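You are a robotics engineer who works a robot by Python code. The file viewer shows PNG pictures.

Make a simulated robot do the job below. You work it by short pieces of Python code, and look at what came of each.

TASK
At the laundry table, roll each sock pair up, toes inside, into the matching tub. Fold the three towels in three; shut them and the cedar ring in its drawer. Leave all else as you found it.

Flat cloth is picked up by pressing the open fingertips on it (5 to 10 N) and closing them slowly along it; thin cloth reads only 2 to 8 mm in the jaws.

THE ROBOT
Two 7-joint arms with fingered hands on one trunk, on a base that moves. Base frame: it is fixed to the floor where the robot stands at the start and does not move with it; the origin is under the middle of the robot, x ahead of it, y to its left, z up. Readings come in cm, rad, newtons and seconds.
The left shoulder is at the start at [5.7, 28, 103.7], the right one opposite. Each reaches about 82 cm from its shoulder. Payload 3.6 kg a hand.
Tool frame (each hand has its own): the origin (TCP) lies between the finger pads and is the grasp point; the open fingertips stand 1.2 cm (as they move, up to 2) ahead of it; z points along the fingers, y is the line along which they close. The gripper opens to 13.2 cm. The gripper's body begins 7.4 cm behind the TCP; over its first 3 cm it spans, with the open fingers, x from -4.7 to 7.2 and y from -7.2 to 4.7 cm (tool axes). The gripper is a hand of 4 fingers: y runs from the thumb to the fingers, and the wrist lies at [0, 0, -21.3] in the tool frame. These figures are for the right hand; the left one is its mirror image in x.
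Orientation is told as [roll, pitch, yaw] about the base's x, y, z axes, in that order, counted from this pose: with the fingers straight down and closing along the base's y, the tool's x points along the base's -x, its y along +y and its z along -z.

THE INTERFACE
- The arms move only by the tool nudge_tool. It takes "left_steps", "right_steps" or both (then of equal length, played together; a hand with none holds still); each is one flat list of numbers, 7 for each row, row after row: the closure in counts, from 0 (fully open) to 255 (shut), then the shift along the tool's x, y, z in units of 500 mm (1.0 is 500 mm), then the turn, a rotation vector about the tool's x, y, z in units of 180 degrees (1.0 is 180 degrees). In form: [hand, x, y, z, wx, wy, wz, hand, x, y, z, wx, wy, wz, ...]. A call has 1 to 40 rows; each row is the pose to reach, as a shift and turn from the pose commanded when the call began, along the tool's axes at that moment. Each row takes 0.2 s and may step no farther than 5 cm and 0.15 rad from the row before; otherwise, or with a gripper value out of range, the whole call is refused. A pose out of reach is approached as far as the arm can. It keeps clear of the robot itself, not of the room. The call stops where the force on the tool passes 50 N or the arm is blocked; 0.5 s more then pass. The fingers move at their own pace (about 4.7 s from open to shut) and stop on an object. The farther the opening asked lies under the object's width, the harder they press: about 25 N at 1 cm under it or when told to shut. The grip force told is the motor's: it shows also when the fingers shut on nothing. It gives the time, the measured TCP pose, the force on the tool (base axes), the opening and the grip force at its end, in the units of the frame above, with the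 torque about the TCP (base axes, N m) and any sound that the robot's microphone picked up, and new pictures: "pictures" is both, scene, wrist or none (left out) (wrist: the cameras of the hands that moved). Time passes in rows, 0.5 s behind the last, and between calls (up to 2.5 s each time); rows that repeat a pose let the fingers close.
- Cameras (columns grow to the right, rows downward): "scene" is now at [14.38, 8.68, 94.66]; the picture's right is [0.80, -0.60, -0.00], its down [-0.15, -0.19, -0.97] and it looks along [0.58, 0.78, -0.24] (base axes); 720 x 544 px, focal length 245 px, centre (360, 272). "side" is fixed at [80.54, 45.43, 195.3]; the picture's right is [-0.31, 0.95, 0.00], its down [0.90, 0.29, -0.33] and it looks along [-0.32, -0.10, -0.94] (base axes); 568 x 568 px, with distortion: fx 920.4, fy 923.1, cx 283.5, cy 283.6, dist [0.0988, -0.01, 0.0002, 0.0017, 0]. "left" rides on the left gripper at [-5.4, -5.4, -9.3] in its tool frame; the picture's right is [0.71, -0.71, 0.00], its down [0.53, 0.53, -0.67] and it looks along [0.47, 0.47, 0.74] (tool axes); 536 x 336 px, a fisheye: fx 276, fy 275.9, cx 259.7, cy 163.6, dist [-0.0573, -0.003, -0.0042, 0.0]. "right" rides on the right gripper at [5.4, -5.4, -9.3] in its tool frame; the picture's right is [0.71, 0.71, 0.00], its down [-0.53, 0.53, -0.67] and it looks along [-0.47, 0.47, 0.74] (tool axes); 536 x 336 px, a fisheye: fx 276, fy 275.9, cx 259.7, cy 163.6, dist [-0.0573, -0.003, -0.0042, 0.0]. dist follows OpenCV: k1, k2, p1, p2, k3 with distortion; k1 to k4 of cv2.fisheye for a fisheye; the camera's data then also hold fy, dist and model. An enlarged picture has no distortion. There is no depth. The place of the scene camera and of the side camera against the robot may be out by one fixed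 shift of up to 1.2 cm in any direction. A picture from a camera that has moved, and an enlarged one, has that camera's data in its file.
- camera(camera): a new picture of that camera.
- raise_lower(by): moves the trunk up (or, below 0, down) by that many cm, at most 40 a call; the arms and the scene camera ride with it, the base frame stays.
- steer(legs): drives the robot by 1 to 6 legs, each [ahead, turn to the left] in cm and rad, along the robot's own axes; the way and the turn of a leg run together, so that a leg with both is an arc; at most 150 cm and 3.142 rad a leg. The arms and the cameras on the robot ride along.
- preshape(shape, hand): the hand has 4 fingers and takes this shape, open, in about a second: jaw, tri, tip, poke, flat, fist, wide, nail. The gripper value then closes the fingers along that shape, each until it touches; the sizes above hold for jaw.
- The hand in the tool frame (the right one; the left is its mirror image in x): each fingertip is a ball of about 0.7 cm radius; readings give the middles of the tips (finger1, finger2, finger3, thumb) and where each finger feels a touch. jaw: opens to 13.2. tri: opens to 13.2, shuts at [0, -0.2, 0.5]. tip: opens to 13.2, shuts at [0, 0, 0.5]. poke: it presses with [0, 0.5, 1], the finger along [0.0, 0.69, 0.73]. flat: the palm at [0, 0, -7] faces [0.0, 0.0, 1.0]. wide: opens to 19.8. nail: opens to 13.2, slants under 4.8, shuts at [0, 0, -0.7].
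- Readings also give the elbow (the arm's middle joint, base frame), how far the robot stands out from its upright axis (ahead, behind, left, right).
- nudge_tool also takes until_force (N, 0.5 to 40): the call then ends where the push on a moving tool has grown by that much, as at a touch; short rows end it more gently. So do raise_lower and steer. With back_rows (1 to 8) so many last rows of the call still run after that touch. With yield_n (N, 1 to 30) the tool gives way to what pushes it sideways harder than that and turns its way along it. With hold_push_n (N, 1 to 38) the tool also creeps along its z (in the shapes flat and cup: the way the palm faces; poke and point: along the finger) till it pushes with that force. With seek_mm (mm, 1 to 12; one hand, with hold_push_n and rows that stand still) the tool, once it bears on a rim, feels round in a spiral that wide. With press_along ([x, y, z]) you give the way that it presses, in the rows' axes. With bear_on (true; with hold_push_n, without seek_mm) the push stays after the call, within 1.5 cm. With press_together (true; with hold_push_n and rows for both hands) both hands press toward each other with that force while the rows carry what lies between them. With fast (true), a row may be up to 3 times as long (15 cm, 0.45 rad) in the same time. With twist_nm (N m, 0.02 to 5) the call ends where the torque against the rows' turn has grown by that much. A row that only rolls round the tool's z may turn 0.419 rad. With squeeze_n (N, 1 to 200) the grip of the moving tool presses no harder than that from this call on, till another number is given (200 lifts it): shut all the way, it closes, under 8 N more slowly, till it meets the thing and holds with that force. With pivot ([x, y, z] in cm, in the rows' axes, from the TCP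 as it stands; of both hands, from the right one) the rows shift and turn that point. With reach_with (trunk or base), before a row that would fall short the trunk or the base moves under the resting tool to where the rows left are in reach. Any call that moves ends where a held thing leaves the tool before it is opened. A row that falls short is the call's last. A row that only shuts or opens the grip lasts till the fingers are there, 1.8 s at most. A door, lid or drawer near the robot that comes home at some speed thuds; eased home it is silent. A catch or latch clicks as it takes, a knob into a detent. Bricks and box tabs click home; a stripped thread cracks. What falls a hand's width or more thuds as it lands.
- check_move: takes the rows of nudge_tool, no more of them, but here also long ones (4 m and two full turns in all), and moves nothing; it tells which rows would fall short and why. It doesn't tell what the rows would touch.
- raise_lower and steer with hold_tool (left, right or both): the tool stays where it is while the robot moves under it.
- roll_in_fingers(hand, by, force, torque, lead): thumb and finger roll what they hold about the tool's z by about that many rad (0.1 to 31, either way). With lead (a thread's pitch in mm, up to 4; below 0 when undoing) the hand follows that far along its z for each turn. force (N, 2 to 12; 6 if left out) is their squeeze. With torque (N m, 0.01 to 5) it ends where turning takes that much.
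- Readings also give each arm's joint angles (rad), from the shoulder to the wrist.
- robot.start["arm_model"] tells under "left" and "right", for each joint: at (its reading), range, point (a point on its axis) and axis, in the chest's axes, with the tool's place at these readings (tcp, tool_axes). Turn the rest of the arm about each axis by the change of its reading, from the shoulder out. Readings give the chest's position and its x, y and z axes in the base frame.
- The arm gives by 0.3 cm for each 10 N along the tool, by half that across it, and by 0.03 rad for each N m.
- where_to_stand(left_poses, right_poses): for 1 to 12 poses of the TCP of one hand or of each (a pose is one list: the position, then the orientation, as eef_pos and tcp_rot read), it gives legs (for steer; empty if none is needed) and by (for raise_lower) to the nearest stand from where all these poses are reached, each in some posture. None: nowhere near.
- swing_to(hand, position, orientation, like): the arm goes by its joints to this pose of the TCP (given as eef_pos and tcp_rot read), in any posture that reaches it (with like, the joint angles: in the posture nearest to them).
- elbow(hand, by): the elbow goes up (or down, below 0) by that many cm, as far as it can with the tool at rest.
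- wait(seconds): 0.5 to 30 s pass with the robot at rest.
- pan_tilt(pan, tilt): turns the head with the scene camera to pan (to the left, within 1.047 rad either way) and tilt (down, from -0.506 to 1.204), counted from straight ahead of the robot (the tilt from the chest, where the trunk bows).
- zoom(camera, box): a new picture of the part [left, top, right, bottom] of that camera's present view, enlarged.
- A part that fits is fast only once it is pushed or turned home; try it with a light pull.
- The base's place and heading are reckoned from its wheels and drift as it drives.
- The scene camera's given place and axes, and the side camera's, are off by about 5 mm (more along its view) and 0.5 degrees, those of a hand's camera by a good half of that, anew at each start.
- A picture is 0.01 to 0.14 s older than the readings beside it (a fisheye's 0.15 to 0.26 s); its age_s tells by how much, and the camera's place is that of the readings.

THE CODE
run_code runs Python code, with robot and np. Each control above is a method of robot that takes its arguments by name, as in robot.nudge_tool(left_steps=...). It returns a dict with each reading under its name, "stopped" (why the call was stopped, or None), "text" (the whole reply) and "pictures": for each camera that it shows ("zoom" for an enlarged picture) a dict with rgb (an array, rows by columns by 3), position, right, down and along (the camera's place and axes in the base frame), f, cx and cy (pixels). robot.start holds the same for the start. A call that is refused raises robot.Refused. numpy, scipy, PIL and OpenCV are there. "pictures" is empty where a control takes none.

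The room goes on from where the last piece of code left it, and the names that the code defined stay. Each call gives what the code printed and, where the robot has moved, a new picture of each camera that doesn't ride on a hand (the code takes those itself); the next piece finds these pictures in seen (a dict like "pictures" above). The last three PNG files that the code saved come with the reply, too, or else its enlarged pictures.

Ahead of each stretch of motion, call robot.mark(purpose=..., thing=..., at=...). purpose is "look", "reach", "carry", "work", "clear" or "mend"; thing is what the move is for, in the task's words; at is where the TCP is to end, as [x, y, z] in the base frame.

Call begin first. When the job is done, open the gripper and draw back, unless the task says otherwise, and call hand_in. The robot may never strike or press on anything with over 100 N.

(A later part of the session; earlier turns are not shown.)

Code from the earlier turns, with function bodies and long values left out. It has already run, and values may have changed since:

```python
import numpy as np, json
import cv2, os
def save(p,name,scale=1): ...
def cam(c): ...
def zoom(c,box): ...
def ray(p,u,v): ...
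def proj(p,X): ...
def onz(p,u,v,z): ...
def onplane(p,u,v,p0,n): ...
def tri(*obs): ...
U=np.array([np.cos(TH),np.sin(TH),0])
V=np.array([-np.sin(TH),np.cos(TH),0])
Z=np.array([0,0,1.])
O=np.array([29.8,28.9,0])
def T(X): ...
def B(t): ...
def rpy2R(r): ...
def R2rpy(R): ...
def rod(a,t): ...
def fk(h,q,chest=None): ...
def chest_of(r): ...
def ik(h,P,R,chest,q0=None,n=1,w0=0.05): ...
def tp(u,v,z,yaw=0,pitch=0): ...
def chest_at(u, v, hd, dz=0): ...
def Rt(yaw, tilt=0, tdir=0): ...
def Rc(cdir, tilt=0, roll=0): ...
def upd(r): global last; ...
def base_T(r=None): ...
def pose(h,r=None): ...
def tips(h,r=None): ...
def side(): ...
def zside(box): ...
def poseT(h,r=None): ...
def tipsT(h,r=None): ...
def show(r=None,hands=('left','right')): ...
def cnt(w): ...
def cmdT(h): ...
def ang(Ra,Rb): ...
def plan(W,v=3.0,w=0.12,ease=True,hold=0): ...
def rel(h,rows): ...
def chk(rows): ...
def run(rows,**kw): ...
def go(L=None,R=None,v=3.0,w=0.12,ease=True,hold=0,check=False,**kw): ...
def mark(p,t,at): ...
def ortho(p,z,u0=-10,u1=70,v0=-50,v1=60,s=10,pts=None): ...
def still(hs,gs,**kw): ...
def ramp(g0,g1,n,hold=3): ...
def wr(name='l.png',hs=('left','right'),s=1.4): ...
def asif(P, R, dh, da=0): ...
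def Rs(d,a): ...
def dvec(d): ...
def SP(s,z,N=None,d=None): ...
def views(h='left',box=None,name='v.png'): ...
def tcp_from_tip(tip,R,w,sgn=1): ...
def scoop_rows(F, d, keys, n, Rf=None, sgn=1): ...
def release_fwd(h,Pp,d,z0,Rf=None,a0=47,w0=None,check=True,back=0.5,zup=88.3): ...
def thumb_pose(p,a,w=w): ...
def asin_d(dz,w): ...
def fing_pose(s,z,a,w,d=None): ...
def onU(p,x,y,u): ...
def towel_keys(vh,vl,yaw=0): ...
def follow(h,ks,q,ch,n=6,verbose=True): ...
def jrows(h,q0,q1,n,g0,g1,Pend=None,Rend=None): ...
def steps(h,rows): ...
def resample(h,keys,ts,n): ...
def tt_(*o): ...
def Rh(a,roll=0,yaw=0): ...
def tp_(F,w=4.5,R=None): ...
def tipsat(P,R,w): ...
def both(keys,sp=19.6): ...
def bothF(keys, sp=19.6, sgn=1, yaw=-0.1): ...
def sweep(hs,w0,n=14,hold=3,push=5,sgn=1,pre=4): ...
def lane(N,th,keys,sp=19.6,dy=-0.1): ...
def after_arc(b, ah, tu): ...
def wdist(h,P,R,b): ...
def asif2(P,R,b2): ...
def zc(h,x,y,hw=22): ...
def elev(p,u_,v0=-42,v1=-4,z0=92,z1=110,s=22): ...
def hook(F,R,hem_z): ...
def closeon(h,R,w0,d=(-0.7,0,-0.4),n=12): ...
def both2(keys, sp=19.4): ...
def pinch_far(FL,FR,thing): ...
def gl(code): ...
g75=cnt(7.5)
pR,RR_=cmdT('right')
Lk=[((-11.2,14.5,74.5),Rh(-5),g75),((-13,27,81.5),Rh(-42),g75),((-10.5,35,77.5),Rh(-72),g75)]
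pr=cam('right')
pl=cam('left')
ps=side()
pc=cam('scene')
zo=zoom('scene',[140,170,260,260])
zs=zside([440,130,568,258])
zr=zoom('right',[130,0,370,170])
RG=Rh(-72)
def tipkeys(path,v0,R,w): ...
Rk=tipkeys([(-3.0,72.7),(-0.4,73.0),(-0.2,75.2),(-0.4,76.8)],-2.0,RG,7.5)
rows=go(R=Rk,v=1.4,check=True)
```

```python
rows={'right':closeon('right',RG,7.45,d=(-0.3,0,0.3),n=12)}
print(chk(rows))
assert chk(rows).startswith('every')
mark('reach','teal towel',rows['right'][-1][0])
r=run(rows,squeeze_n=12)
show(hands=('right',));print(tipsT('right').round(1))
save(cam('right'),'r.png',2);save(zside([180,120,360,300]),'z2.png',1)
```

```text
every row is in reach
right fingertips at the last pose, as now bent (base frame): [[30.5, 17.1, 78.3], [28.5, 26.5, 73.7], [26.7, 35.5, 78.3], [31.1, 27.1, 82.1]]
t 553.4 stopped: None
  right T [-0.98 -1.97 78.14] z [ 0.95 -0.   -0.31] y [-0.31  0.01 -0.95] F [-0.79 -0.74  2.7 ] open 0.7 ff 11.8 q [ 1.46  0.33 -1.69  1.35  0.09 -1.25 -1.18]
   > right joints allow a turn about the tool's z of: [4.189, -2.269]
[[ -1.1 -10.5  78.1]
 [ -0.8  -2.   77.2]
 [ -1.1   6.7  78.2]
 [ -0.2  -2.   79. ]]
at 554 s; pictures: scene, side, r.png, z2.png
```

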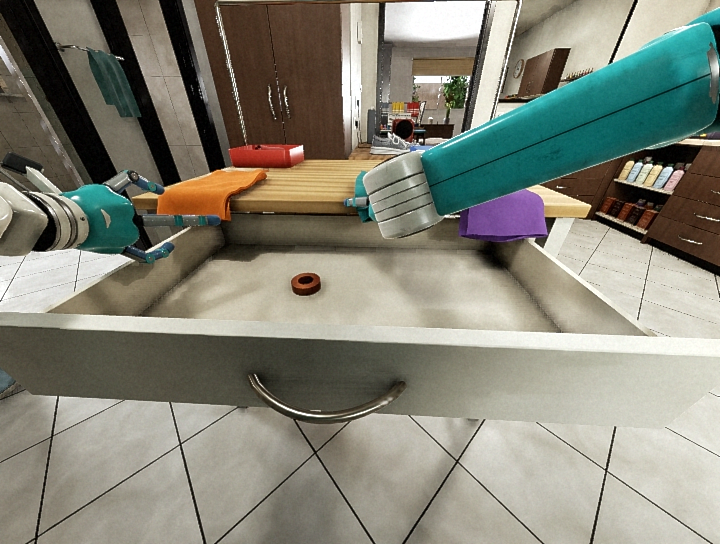

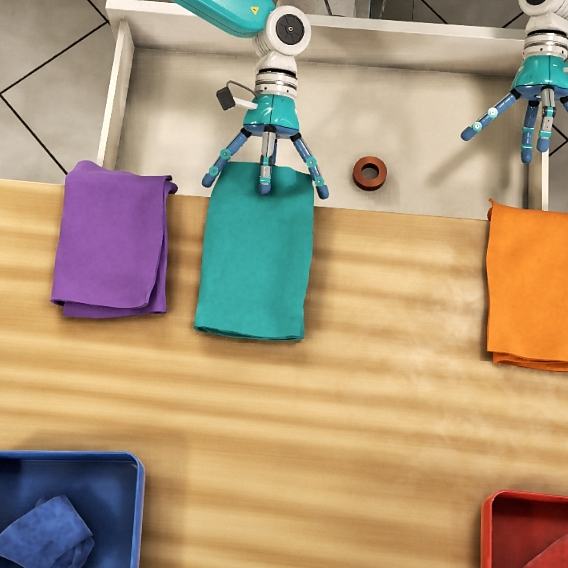

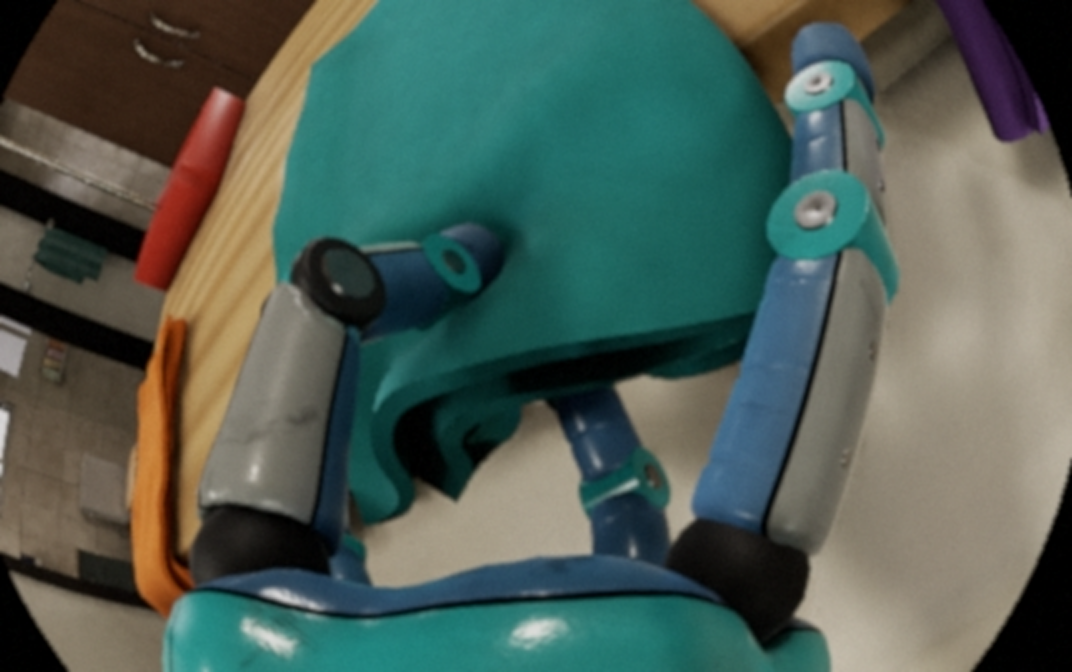

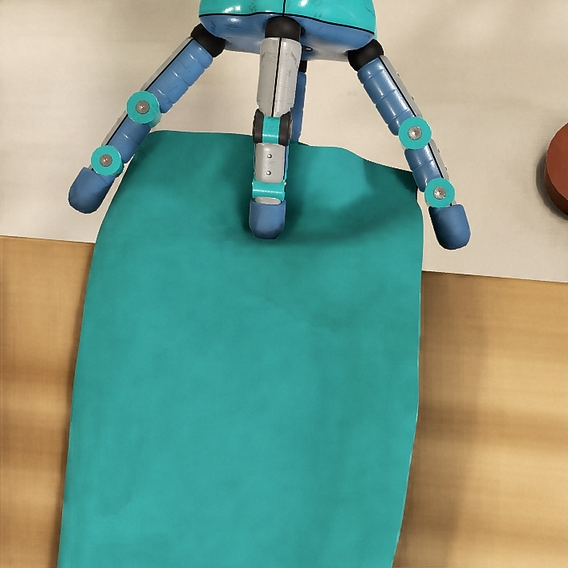

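```python
Rk=[((-5,1.2,82),Rh(-72),255),((-11.5,2.0,81),Rh(-62),255),((-17.5,1.5,74.5),Rh(-44),255),((-21.3,1.2,68.0),Rh(-22),255)]
rows=go(R=Rk,v=1.6,w=0.08,check=True)
assert chk(rows).startswith('every')
mark('carry','teal towel',Rk[-1][0])
r=run(rows)
show(hands=('right',));print(tipsT('right').round(1))
save(cam('right'),'r.png',2);save(zside([150,0,400,250]),'z2.png',1);save(zoom('scene',[280,170,520,350]),'z.png',1)
```

```text
20 rows: every row is in reach
right fingertips at the last pose, as now bent (base frame): [[10.7, 17.3, 67.8], [8.2, 25.0, 67.3], [7.0, 32.9, 67.8], [9.9, 25.4, 67.9]]
t 558.2 stopped: None
  right T [-21.29   1.03  67.99] z [ 0.37 -0.   -0.93] y [-0.93 -0.   -0.37] F [ 0.1  -0.43  0.4 ] open 0.59 ff 11.6 q [ 1.33  0.32 -1.48  1.64  0.85 -1.41 -1.46]
   > right joints allow a turn about the tool's z of: [3.84, -1.92]
[[-21.2  -6.5  67.7]
 [-21.9   1.1  67.2]
 [-21.2   8.5  67.6]
 [-20.4   1.1  67.8]]
at 558 s; pictures: scene, side, r.png, z2.png, z.png
```

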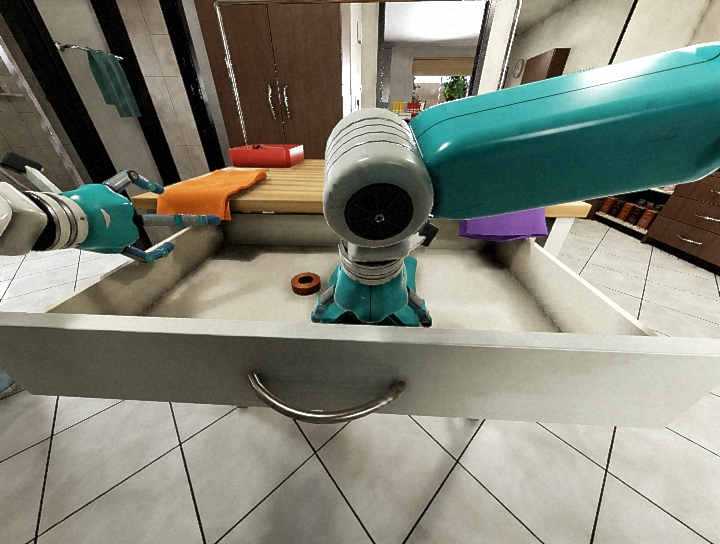

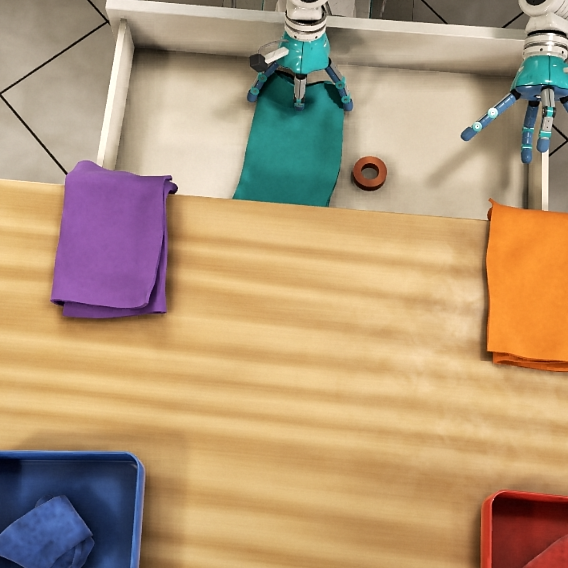

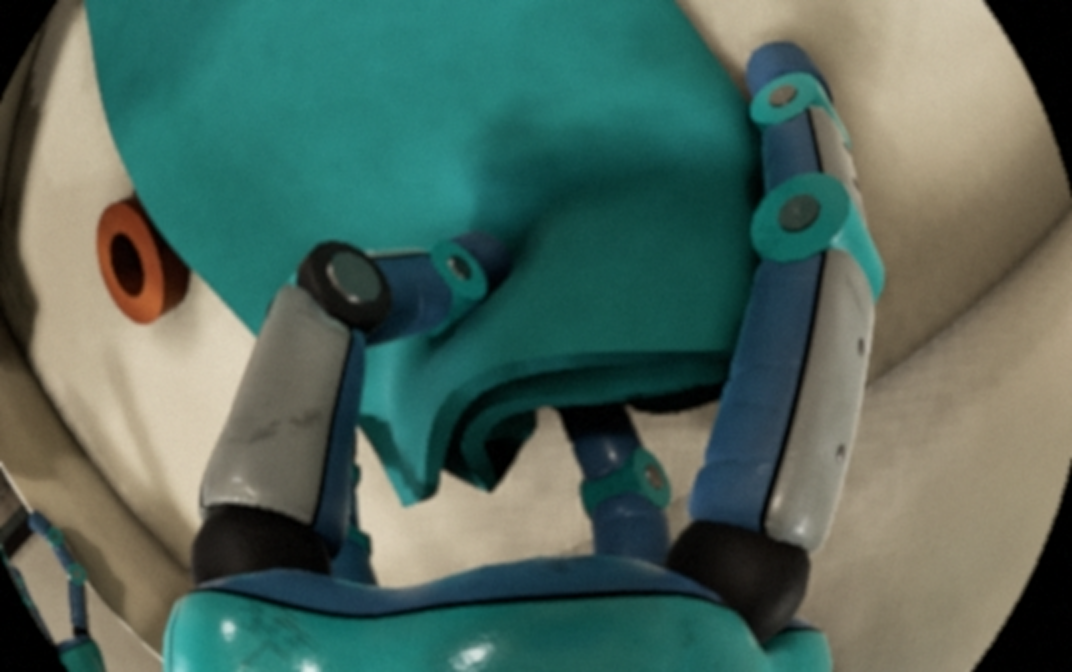

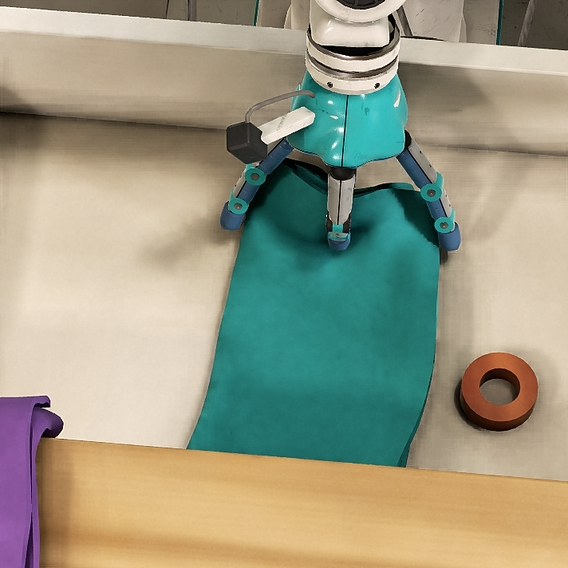

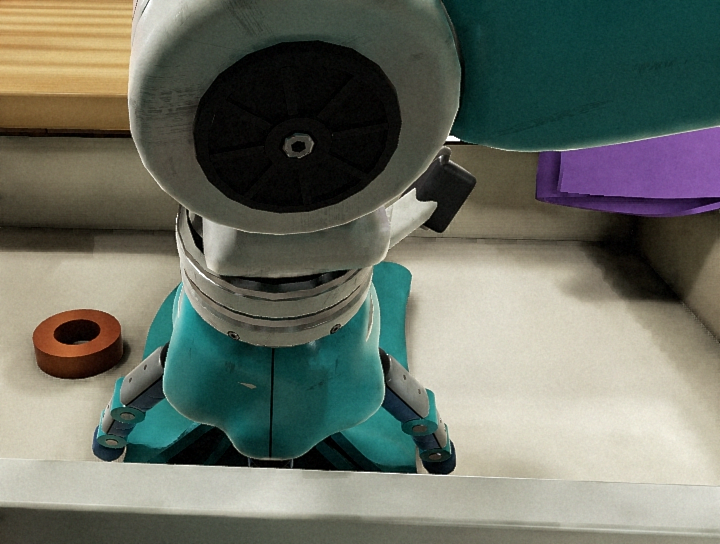

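```python
ps=side();pc=cam('scene')
zf=zoom('scene',[330,220,450,310]);save(zf,'z.png',1)
zl=zoom('scene',[60,150,220,271]);save(zl,'z3.png',1)
zs=zside([150,0,400,250])
save(ortho(zs,66.3,-32,6,-20,22,20),'o.png',1)
```

```text
at 558 s; pictures: z.png, z3.png, o.png
```

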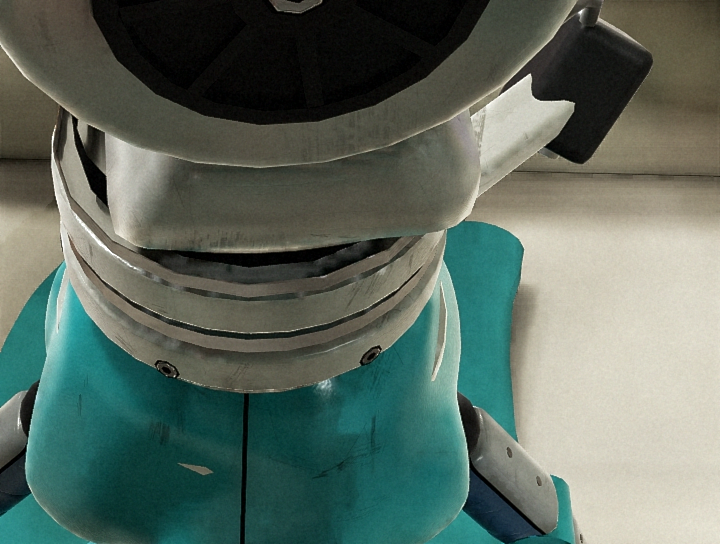

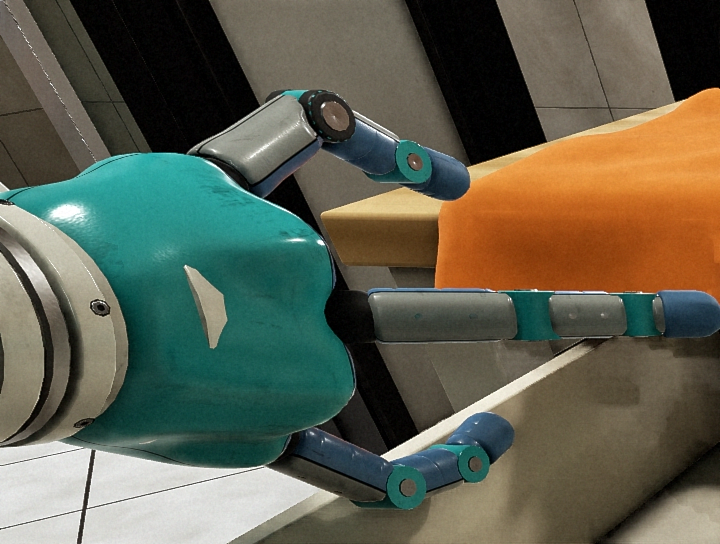

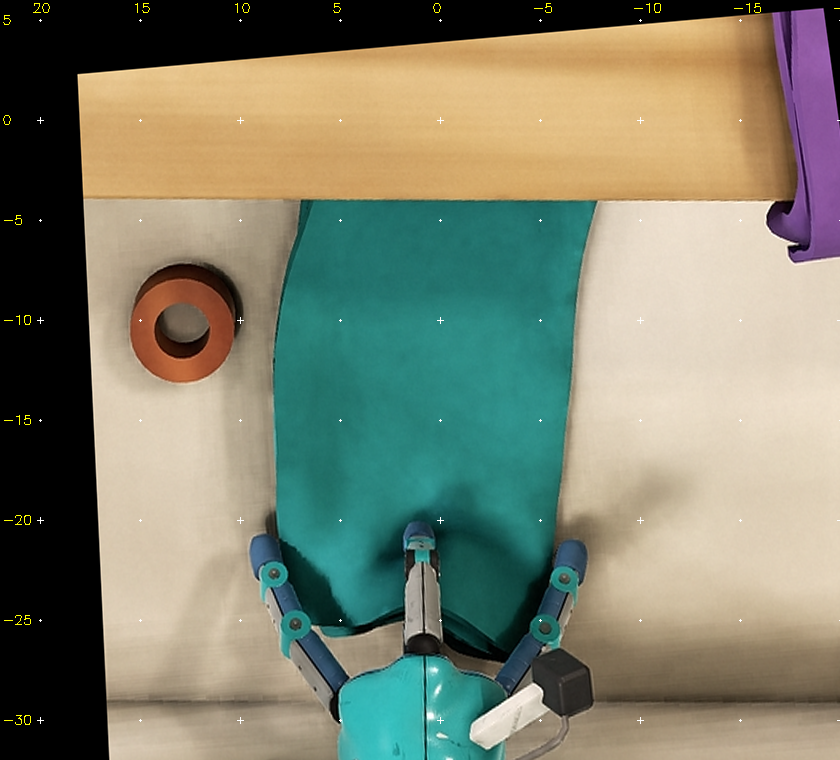

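```python
for px_ in ((520,245),(490,223),(465,222)): print('far',onz(zf,px_[0],px_[1],66.3))
print('backwall',onz(zf,560,175,65.0))
pL,RL=poseT('left')
for nm,px_ in (('mid',(406,487)),('midout',(400,510)),('dist',(473,464)),('tip',(490,436)),('thmid',(335,118)),('thout',(325,90)),('thtip',(447,178))):
    X=T(onplane(zl,px_[0],px_[1],B((0,35.1,0)),V));print(nm,(RL.T@(X-pL)).round(1))
```

```text
far [30.47 20.89 66.3 ]
far [31.86 22.11 66.3 ]
far [31.68 23.01 66.3 ]
backwall [39.46 19.97 65.  ]
mid [ 0.   5.3 -5.6]
midout [ 0.1  6.  -6. ]
dist [ 0.   5.  -2.8]
tip [ 0.   4.1 -1.9]
thmid [ 0.  -6.4 -5.7]
thout [ 0.  -7.1 -5.9]
thtip [ 0.  -4.9 -1.9]
at 558 s; pictures: none, as the robot has not moved
```

```python
Rk=[((-22.2,1.1,68.9),Rh(-14),cnt(5))]
rows1=plan({'right':Rk},v=1.0,ease=False)
Rk2=[((-22.2,1.1,68.9),Rh(-14),cnt(5)),((-22.0,0.5,74.5),Rh(-17),cnt(5.5)),((-17,-9,80),Rh(-48),cnt(8)),((-10.5,-21,77),Rh(-76),cnt(10))]
rows=go(R=Rk2,v=3.0,check=True)
assert chk(rows).startswith('every')
mark('clear','teal towel',(-22,0.5,74.5))
r=run(rows1)
mark('reach','purple towel',Rk2[-1][0])
r=go(R=Rk2[1:],v=3.0)
show(hands=('right',));print(tipsT('right').round(1))
save(cam('right'),'r.png',2);save(zside([30,0,400,370]),'z2.png',1);save(zoom('scene',[280,170,560,381]),'z.png',1)
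```

```text
21 rows: every row is in reach
right fingertips at the last pose, as now bent (base frame): [[26.3, -1.2, 76.8], [24.5, 6.1, 75.9], [23.0, 13.5, 76.9], [24.9, 6.2, 77.6]]
t 563.5 stopped: None
  right T [-10.53 -21.01  76.94] z [ 0.97  0.01 -0.24] y [-0.24  0.   -0.97] F [-0.26 -0.66 -0.5 ] open 9.84 ff 0.0 q [ 1.23  0.93 -1.75  2.01 -0.31 -1.38 -1.08]
   > right joints allow a turn about the tool's z of: [5.585, -2.618]
[[-11.4 -30.7  77.1]
 [-11.3 -20.9  71.3]
 [-11.4 -11.4  77.2]
 [ -8.7 -21.   82.3]]
at 563 s; pictures: scene, side, r.png, z2.png, z.png
```

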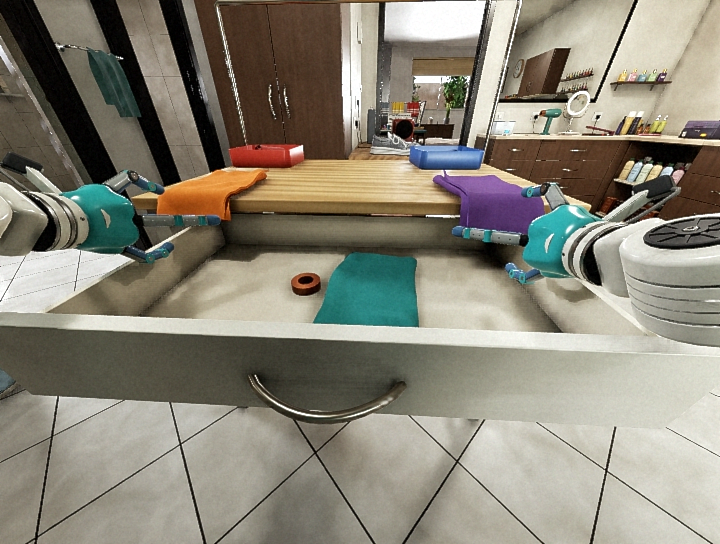

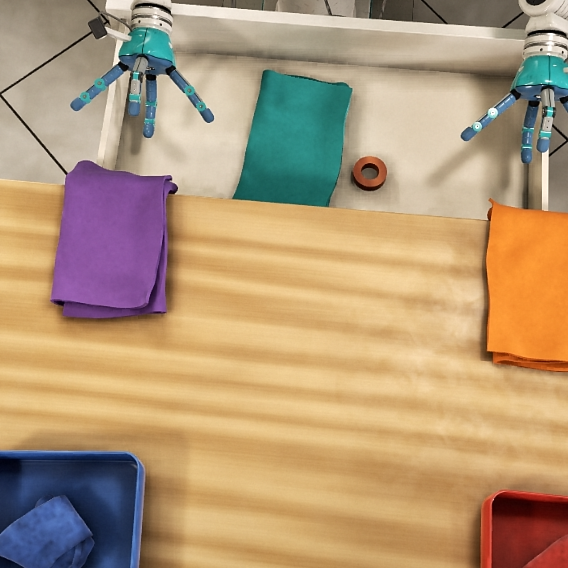

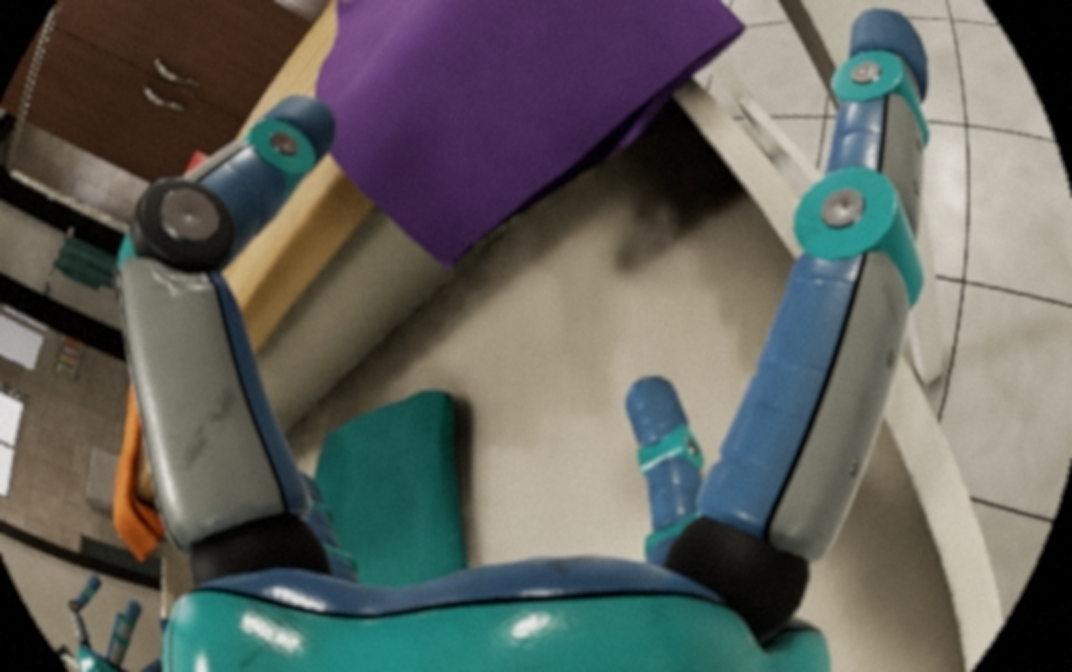

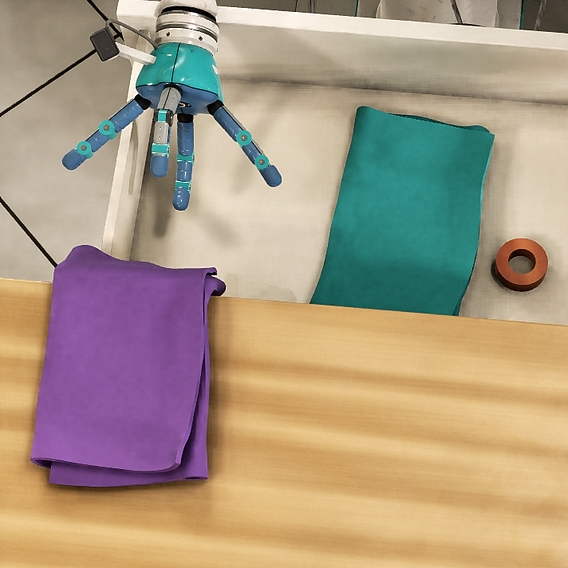

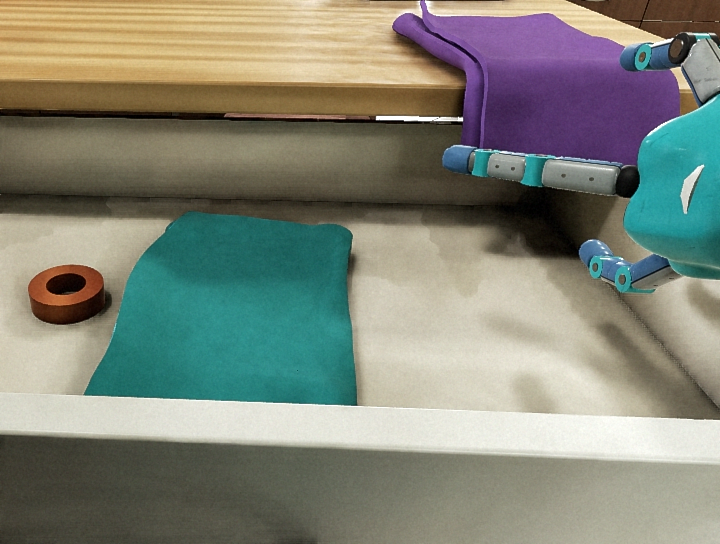

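```python
pr=cam('right');ps=side();pc=cam('scene')
print('purple L top corner',tt_((pr,226,134),(ps,170,176)))
print('purple R corner',tt_((pr,372,14),(ps,79,162)))
zr=zoom('right',[180,0,400,160]);save(zr,'z3.png',1)
zt=zoom('scene',[300,235,430,333]);save(zt,'z.png',1)
zs=zside([215,50,385,220]);save(ortho(zs,66.3,-32,0,-12,18,25),'o.png',1)
for px_ in ((330,72),(312,76),(250,115),(235,127)):
    print(px_,[onU(pr,px_[0],px_[1],uu).round(1) for uu in (-3,-1.5,0)])
```

```text
purple L top corner (array([ -3.5, -16.2,  73.8]), array([0.2, 0.2]))
purple R corner (array([ -4.2, -29.6,  74.3]), array([0.05, 0.05]))
(330, 72) [array([ -3. , -24.7,  71.6]), array([ -1.5, -24.5,  70.4]), array([  0. , -24.4,  69.1])]
(312, 76) [array([ -3. , -23.6,  72.4]), array([ -1.5, -23.3,  71.2]), array([  0., -23.,  70.])]
(250, 115) [array([ -3. , -18.2,  73.2]), array([ -1.5, -17.4,  72.1]), array([  0. , -16.5,  71. ])]
(235, 127) [array([ -3. , -16.6,  73.3]), array([ -1.5, -15.6,  72.2]), array([  0. , -14.6,  71.1])]
at 563 s; pictures: z3.png, z.png, o.png
```

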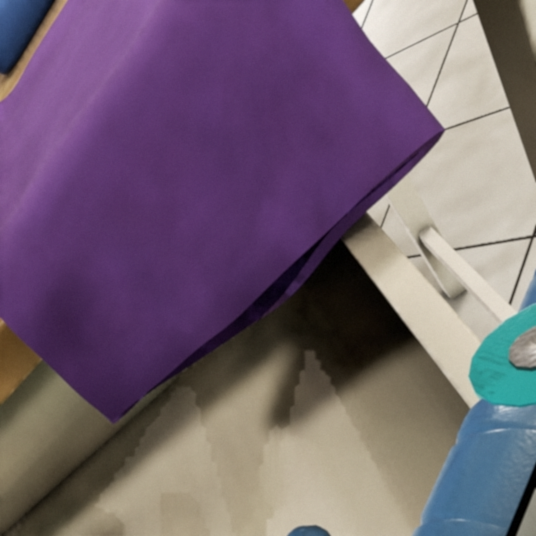

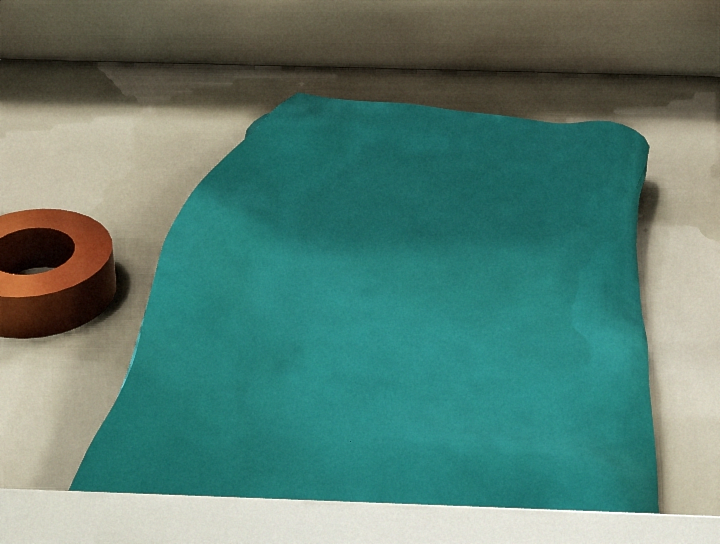

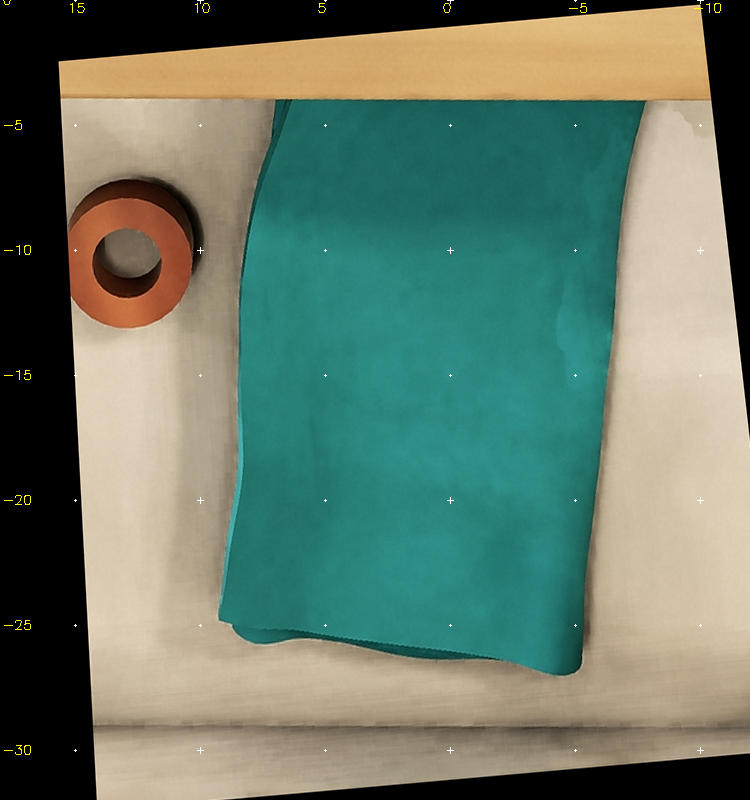

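```python
zr=zoom('right',[30,185,130,300]);zl=zoom('left',[400,160,500,300])
def prof(p,v,u0=-9,u1=6,z0=68,z1=83,s=40):
    us=u0+np.arange(int((u1-u0)*s))/s;zs_=z1-np.arange(int((z1-z0)*s))/s
    zz,uu=np.meshgrid(zs_,us,indexing='ij')
    X=O+uu[...,None]*U+v*V+zz[...,None]*Z
    px=proj(p,X.reshape(-1,3)).reshape(*uu.shape,2).astype(np.float32)
    im=cv2.remap(p['rgb'],px[...,0],px[...,1],cv2.INTER_CUBIC).copy()
    for a_ in range(int(u0),int(u1)+1):
        for b_ in range(int(z0),int(z1)+1):
            cv2.drawMarker(im,(int((a_-u0)*s),int((z1-b_)*s)),(255,255,255),cv2.MARKER_CROSS,7 if (a_%5==0 and b_%5==0) else 2,1)
        cv2.putText(im,str(a_),(int((a_-u0)*s)-6,12),0,0.45,(255,255,0),1)
    for b_ in range(int(z0),int(z1)+1): cv2.putText(im,str(b_),(2,int((z1-b_)*s)+4),0,0.45,(255,255,0),1)
    return im
save(np.hstack([prof(zr,29.5),prof(zl,-15.0)]),'p.png',1)
save(zr,'z.png',1);save(zl,'z3.png',1)
```

```text
at 563 s; pictures: p.png, z.png, z3.png
```

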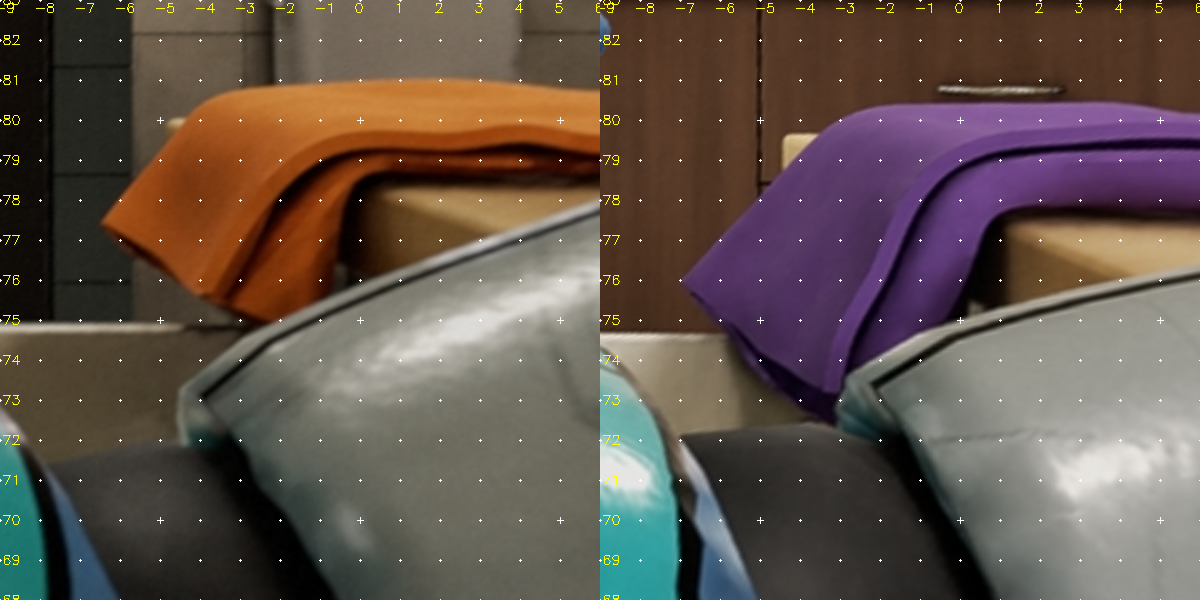

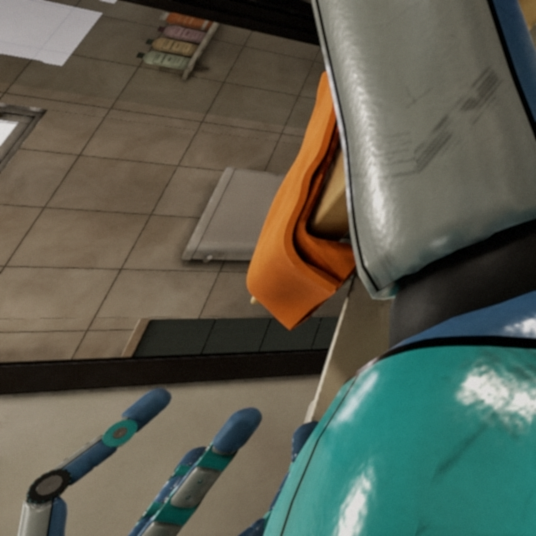

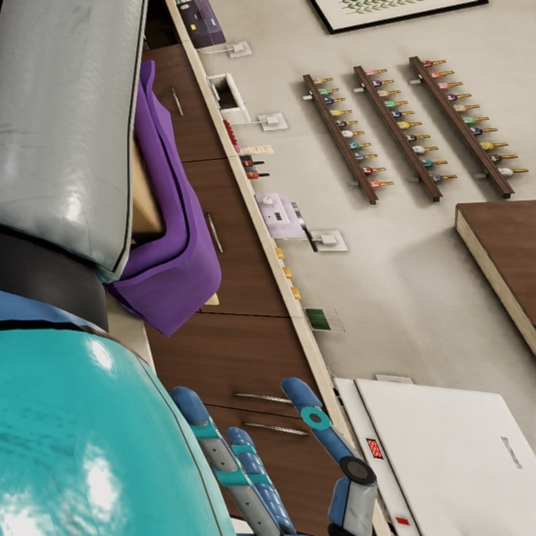

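```python
for nm,px_ in (('bot corner',(543,303)),('top corner',(497,300)),('tbl under',(560,245)),('tbl top',(560,175)),('bot at under',(538,245))):
    print(nm,[onU(zo,px_[0],px_[1],uu).round(1) for uu in (-3.3,-1,0,1.1)])
save(elev(zo,0.0,v0=24,v1=48,z0=68,z1=82,s=40),'p.png',1)
pl=cam('left')
zl2=zoom('left',[150,0,370,150]);save(zl2,'z3.png',1)
for px_ in ((313,127),(280,103),(250,76),(225,50),(200,25),(172,2)):
    print(px_,[onU(pl,px_[0],px_[1],uu).round(1) for uu in (-3.3,-2,0)])
# earlier view of the orange hem, without the finger in front
for x_ in (160,175,190,205,220,229):
    col=pc['rgb'][200:240,x_].astype(int);m=(col[:,0]-col[:,2]>70)&(col[:,0]-col[:,1]>45)
    yb=200+np.where(m)[0].max()+0.5;print(x_,yb,[onU(pc,x_,yb,uu).round(1) for uu in (-3.3,-2,0)])
```

```text
bot corner [array([-3.3, 29.8, 75.2]), array([-1. , 31.2, 74.4]), array([ 0. , 31.8, 74. ]), array([ 1.1, 32.5, 73.6])]
top corner [array([-3.3, 31.3, 75.3]), array([-1. , 32.8, 74.4]), array([ 0. , 33.5, 74.1]), array([ 1.1, 34.2, 73.7])]
tbl under [array([-3.3, 28.6, 77.2]), array([-1. , 30. , 76.4]), array([ 0. , 30.6, 76.1]), array([ 1.1, 31.3, 75.7])]
tbl top [array([-3.3, 28. , 79.4]), array([-1. , 29.4, 78.8]), array([ 0. , 30. , 78.5]), array([ 1.1, 30.6, 78.2])]
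bot at under [array([-3.3, 29.4, 77.2]), array([-1. , 30.8, 76.4]), array([ 0. , 31.4, 76.1]), array([ 1.1, 32.1, 75.7])]
(313, 127) [array([-3.3, 29.6, 75.3]), array([-2. , 28.6, 74.3]), array([-0. , 27.1, 72.9])]
(280, 103) [array([-3.3, 32.8, 74.8]), array([-2. , 32.1, 73.8]), array([ 0. , 31. , 72.4])]
(250, 76) [array([-3.3, 35.7, 74.8]), array([-2. , 35.3, 73.9]), array([-0. , 34.6, 72.4])]
(225, 50) [array([-3.3, 38.2, 75.1]), array([-2. , 38. , 74.2]), array([-0. , 37.7, 72.8])]
(200, 25) [array([-3.3, 40.6, 75.4]), array([-2. , 40.6, 74.5]), array([-0. , 40.5, 73.1])]
(172, 2) [array([-3.3, 43. , 75.5]), array([-2. , 43.2, 74.6]), array([ 0. , 43.5, 73.2])]
160 213.5 [array([-3.3, 43.9, 76.4]), array([-2. , 45.1, 75.9]), array([ 0. , 47. , 75.2])]
175 214.5 [array([-3.3, 40.8, 76.2]), array([-2. , 42. , 75.8]), array([-0. , 43.7, 75.1])]
190 213.5 [array([-3.3, 37.6, 76.5]), array([-2. , 38.7, 76. ]), array([ 0. , 40.3, 75.4])]
205 214.5 [array([-3.3, 34.6, 76.3]), array([-2. , 35.6, 75.9]), array([-0. , 37.1, 75.2])]
220 217.5 [array([-3.3, 31.8, 75.8]), array([-2. , 32.6, 75.3]), array([ 0. , 34. , 74.6])]
229 219.5 [array([-3.3, 30. , 75.4]), array([-2. , 30.9, 75. ]), array([ 0. , 32.1, 74.2])]
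at 563 s; pictures: p.png, z3.png
```

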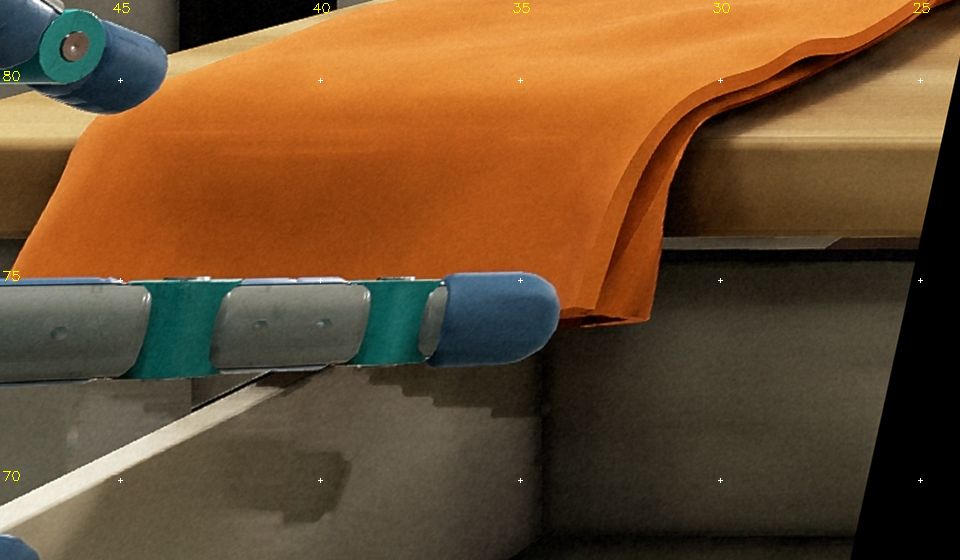

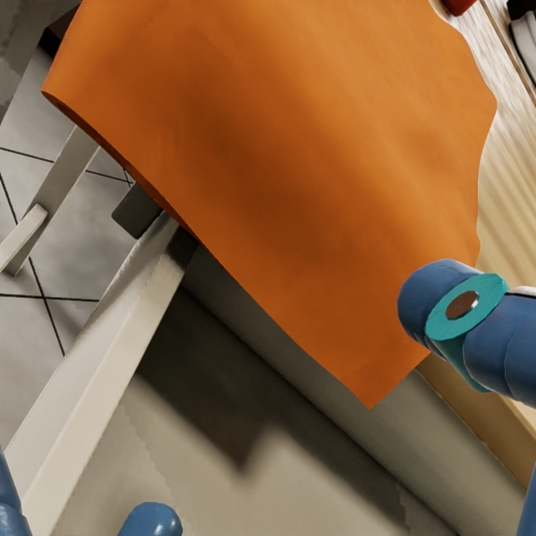

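```python
RGr=Rh(-80);RGl=Rh(-84);wR=10.3;wL=8.2;vR=-21.7;vL=35.1
Rk=tipkeys([(-7,70.4),(-2.0,70.2)],vR,RGr,wR);Lk=tipkeys([(-7,72.3),(-1.6,72.2)],vL,RGl,wL)
Rk2=tipkeys([(0.3,70.3)],vR,RGr,wR);Lk2=tipkeys([(0.85,72.3)],vL,RGl,wL)
for k_,w_ in ((Rk2[0],wR),(Lk2[0],wL)): print(k_[0].round(1),tipsat(k_[0],k_[1],w_))
rows=go(L=Lk+Lk2,R=Rk+Rk2,v=1.8,check=True)
assert chk(rows).startswith('every')
mark('reach','purple and orange towels',Rk2[0][0])
r=go(L=Lk,R=Rk,v=1.8,w=0.08)
if not r['stopped']: r=go(L=Lk2,R=Rk2,v=0.5,ease=False,until_force=4)
show();print(tipsT('right').round(1));print(tipsT('left').round(1))
save(cam('right'),'r.png',2);save(cam('left'),'l.png',2)
save(np.hstack([zoom('scene',[140,170,260,260])['rgb'],zoom('scene',[440,170,560,260])['rgb']]),'z.png',1)
```

```text
[  0.8 -21.7  76.1] [[  0.1 -31.2  76.2]
 [  0.3 -21.7  70.3]
 [  0.1 -12.4  76.2]
 [  2.3 -21.7  81.7]]
[ 0.9 35.1 77. ] [[ 0.2 25.6 77.1]
 [ 0.8 35.1 72.3]
 [ 0.2 44.4 77.1]
 [ 1.8 35.1 81.7]]
8 rows: every row is in reach
left fingertips at the last pose, as now bent (base frame): [[20.1, 72.1, 77.0], [22.8, 63.3, 72.6], [24.0, 53.6, 77.1], [23.7, 63.5, 81.3]]
right fingertips at the last pose, as now bent (base frame): [[36.8, -1.6, 76.3], [35.2, 7.8, 70.5], [32.6, 17.1, 76.2], [37.0, 8.3, 81.5]]
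t 566.9 stopped: None
  left T [ 0.8  35.18 76.89] z [ 0.99  0.01 -0.11] y [-0.11 -0.   -0.99] F [-1.77  1.64 -4.5 ] open 8.0 ff 0.1 q [ 1.37  0.97 -2.01  1.51 -0.52 -1.03 -0.6 ]
  right T [  0.82 -21.7   76.02] z [ 0.98  0.   -0.17] y [-0.17  0.   -0.98] F [-0.33 -0.54 -0.4 ] open 10.24 ff 0.0 q [ 1.26  0.79 -1.71  1.53 -0.34 -1.08 -0.98]
   > left joints allow a turn about the tool's z of: [2.793, -6.283]
   > right joints allow a turn about the tool's z of: [5.411, -2.618]
[[ -0.2 -31.3  76.1]
 [  0.5 -21.7  70.3]
 [  0.  -12.1  76.2]
 [  2.2 -21.7  81.6]]
[[ 0.2 44.6 76.9]
 [ 0.8 35.1 72.1]
 [-0.1 25.5 77. ]
 [ 1.8 35.2 81.5]]
at 567 s; pictures: scene, side, r.png, l.png, z.png
```

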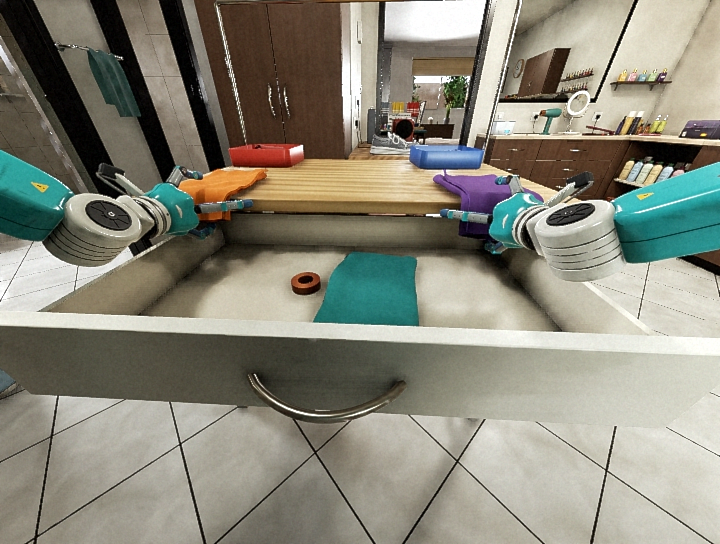

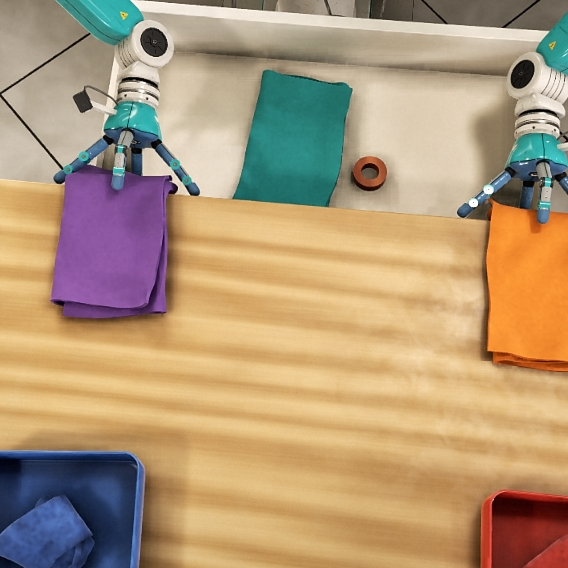

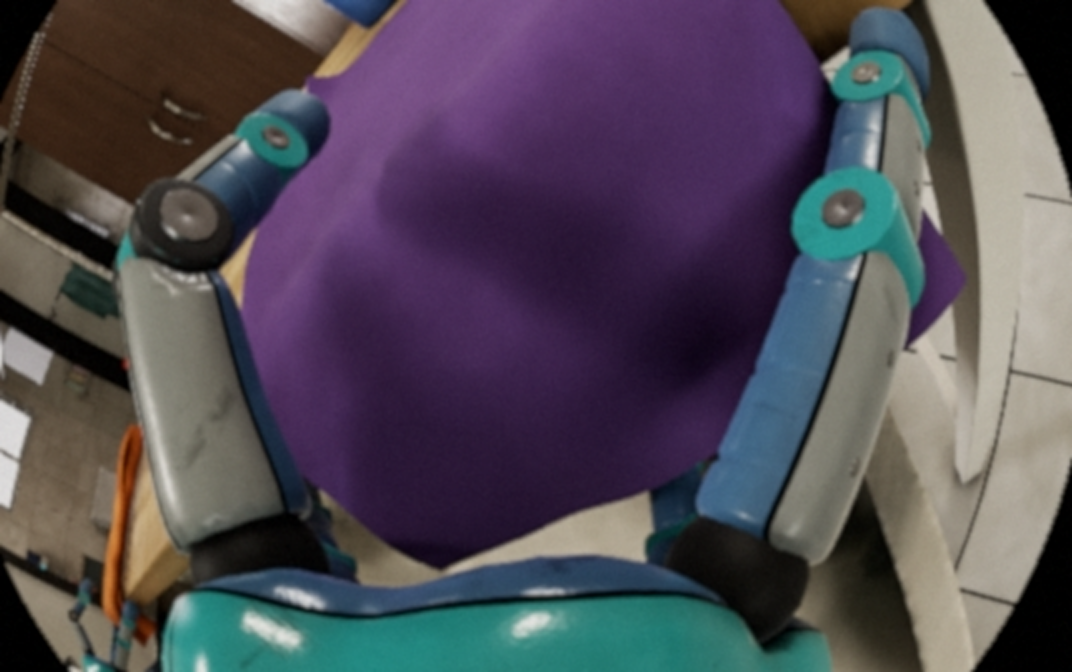

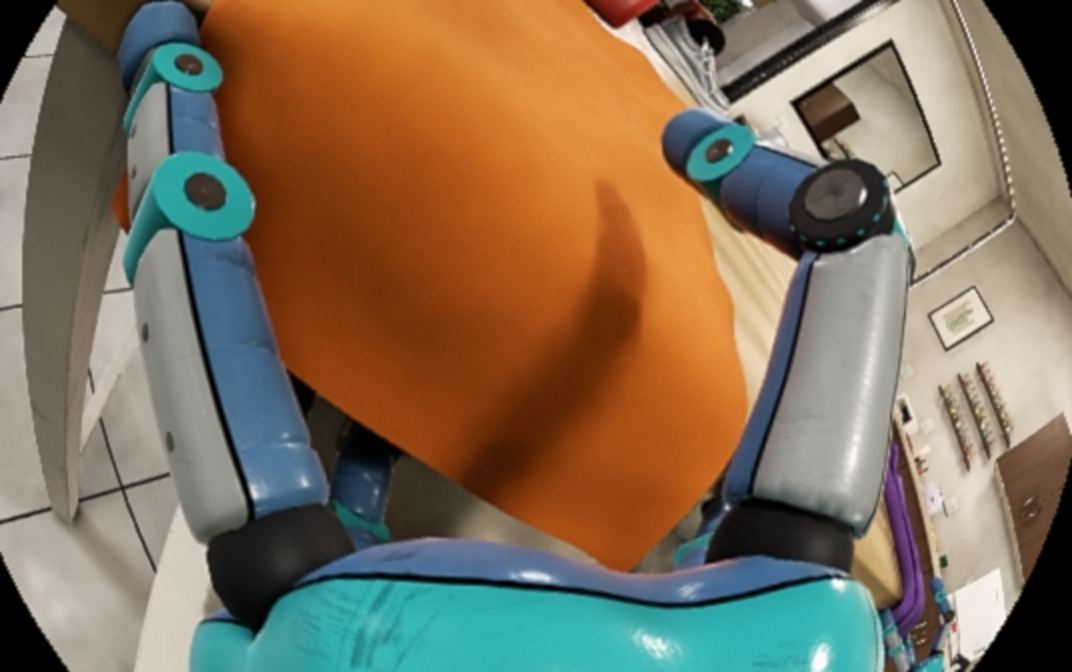

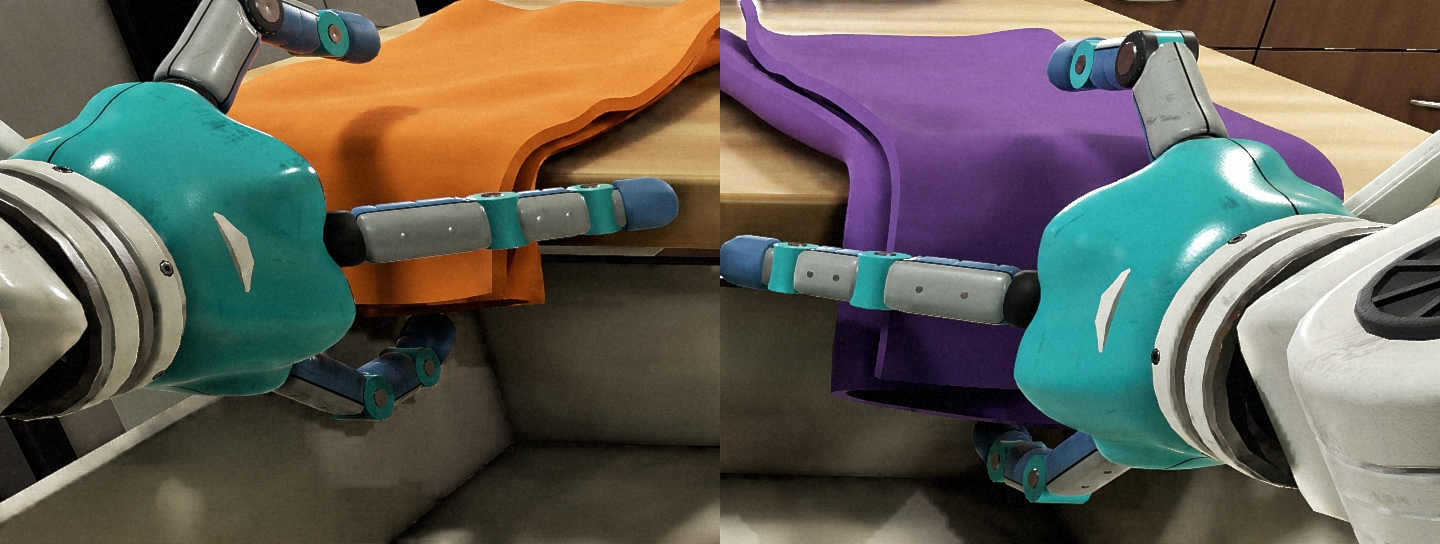

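```python
za=zoom('scene',[185,205,245,250]);zb=zoom('scene',[465,222,525,267])
save(np.hstack([np.clip(za['rgb'].astype(float)**0.75*5.0,0,255).astype(np.uint8),np.clip(zb['rgb'].astype(float)**0.75*5.0,0,255).astype(np.uint8)]),'z.png',1)
zc_=zoom('right',[40,280,100,336]);zd=zoom('left',[420,270,490,336])
save(np.hstack([zc_['rgb'],zd['rgb']]),'z3.png',1)
```

```text
at 567 s; pictures: z.png, z3.png
```

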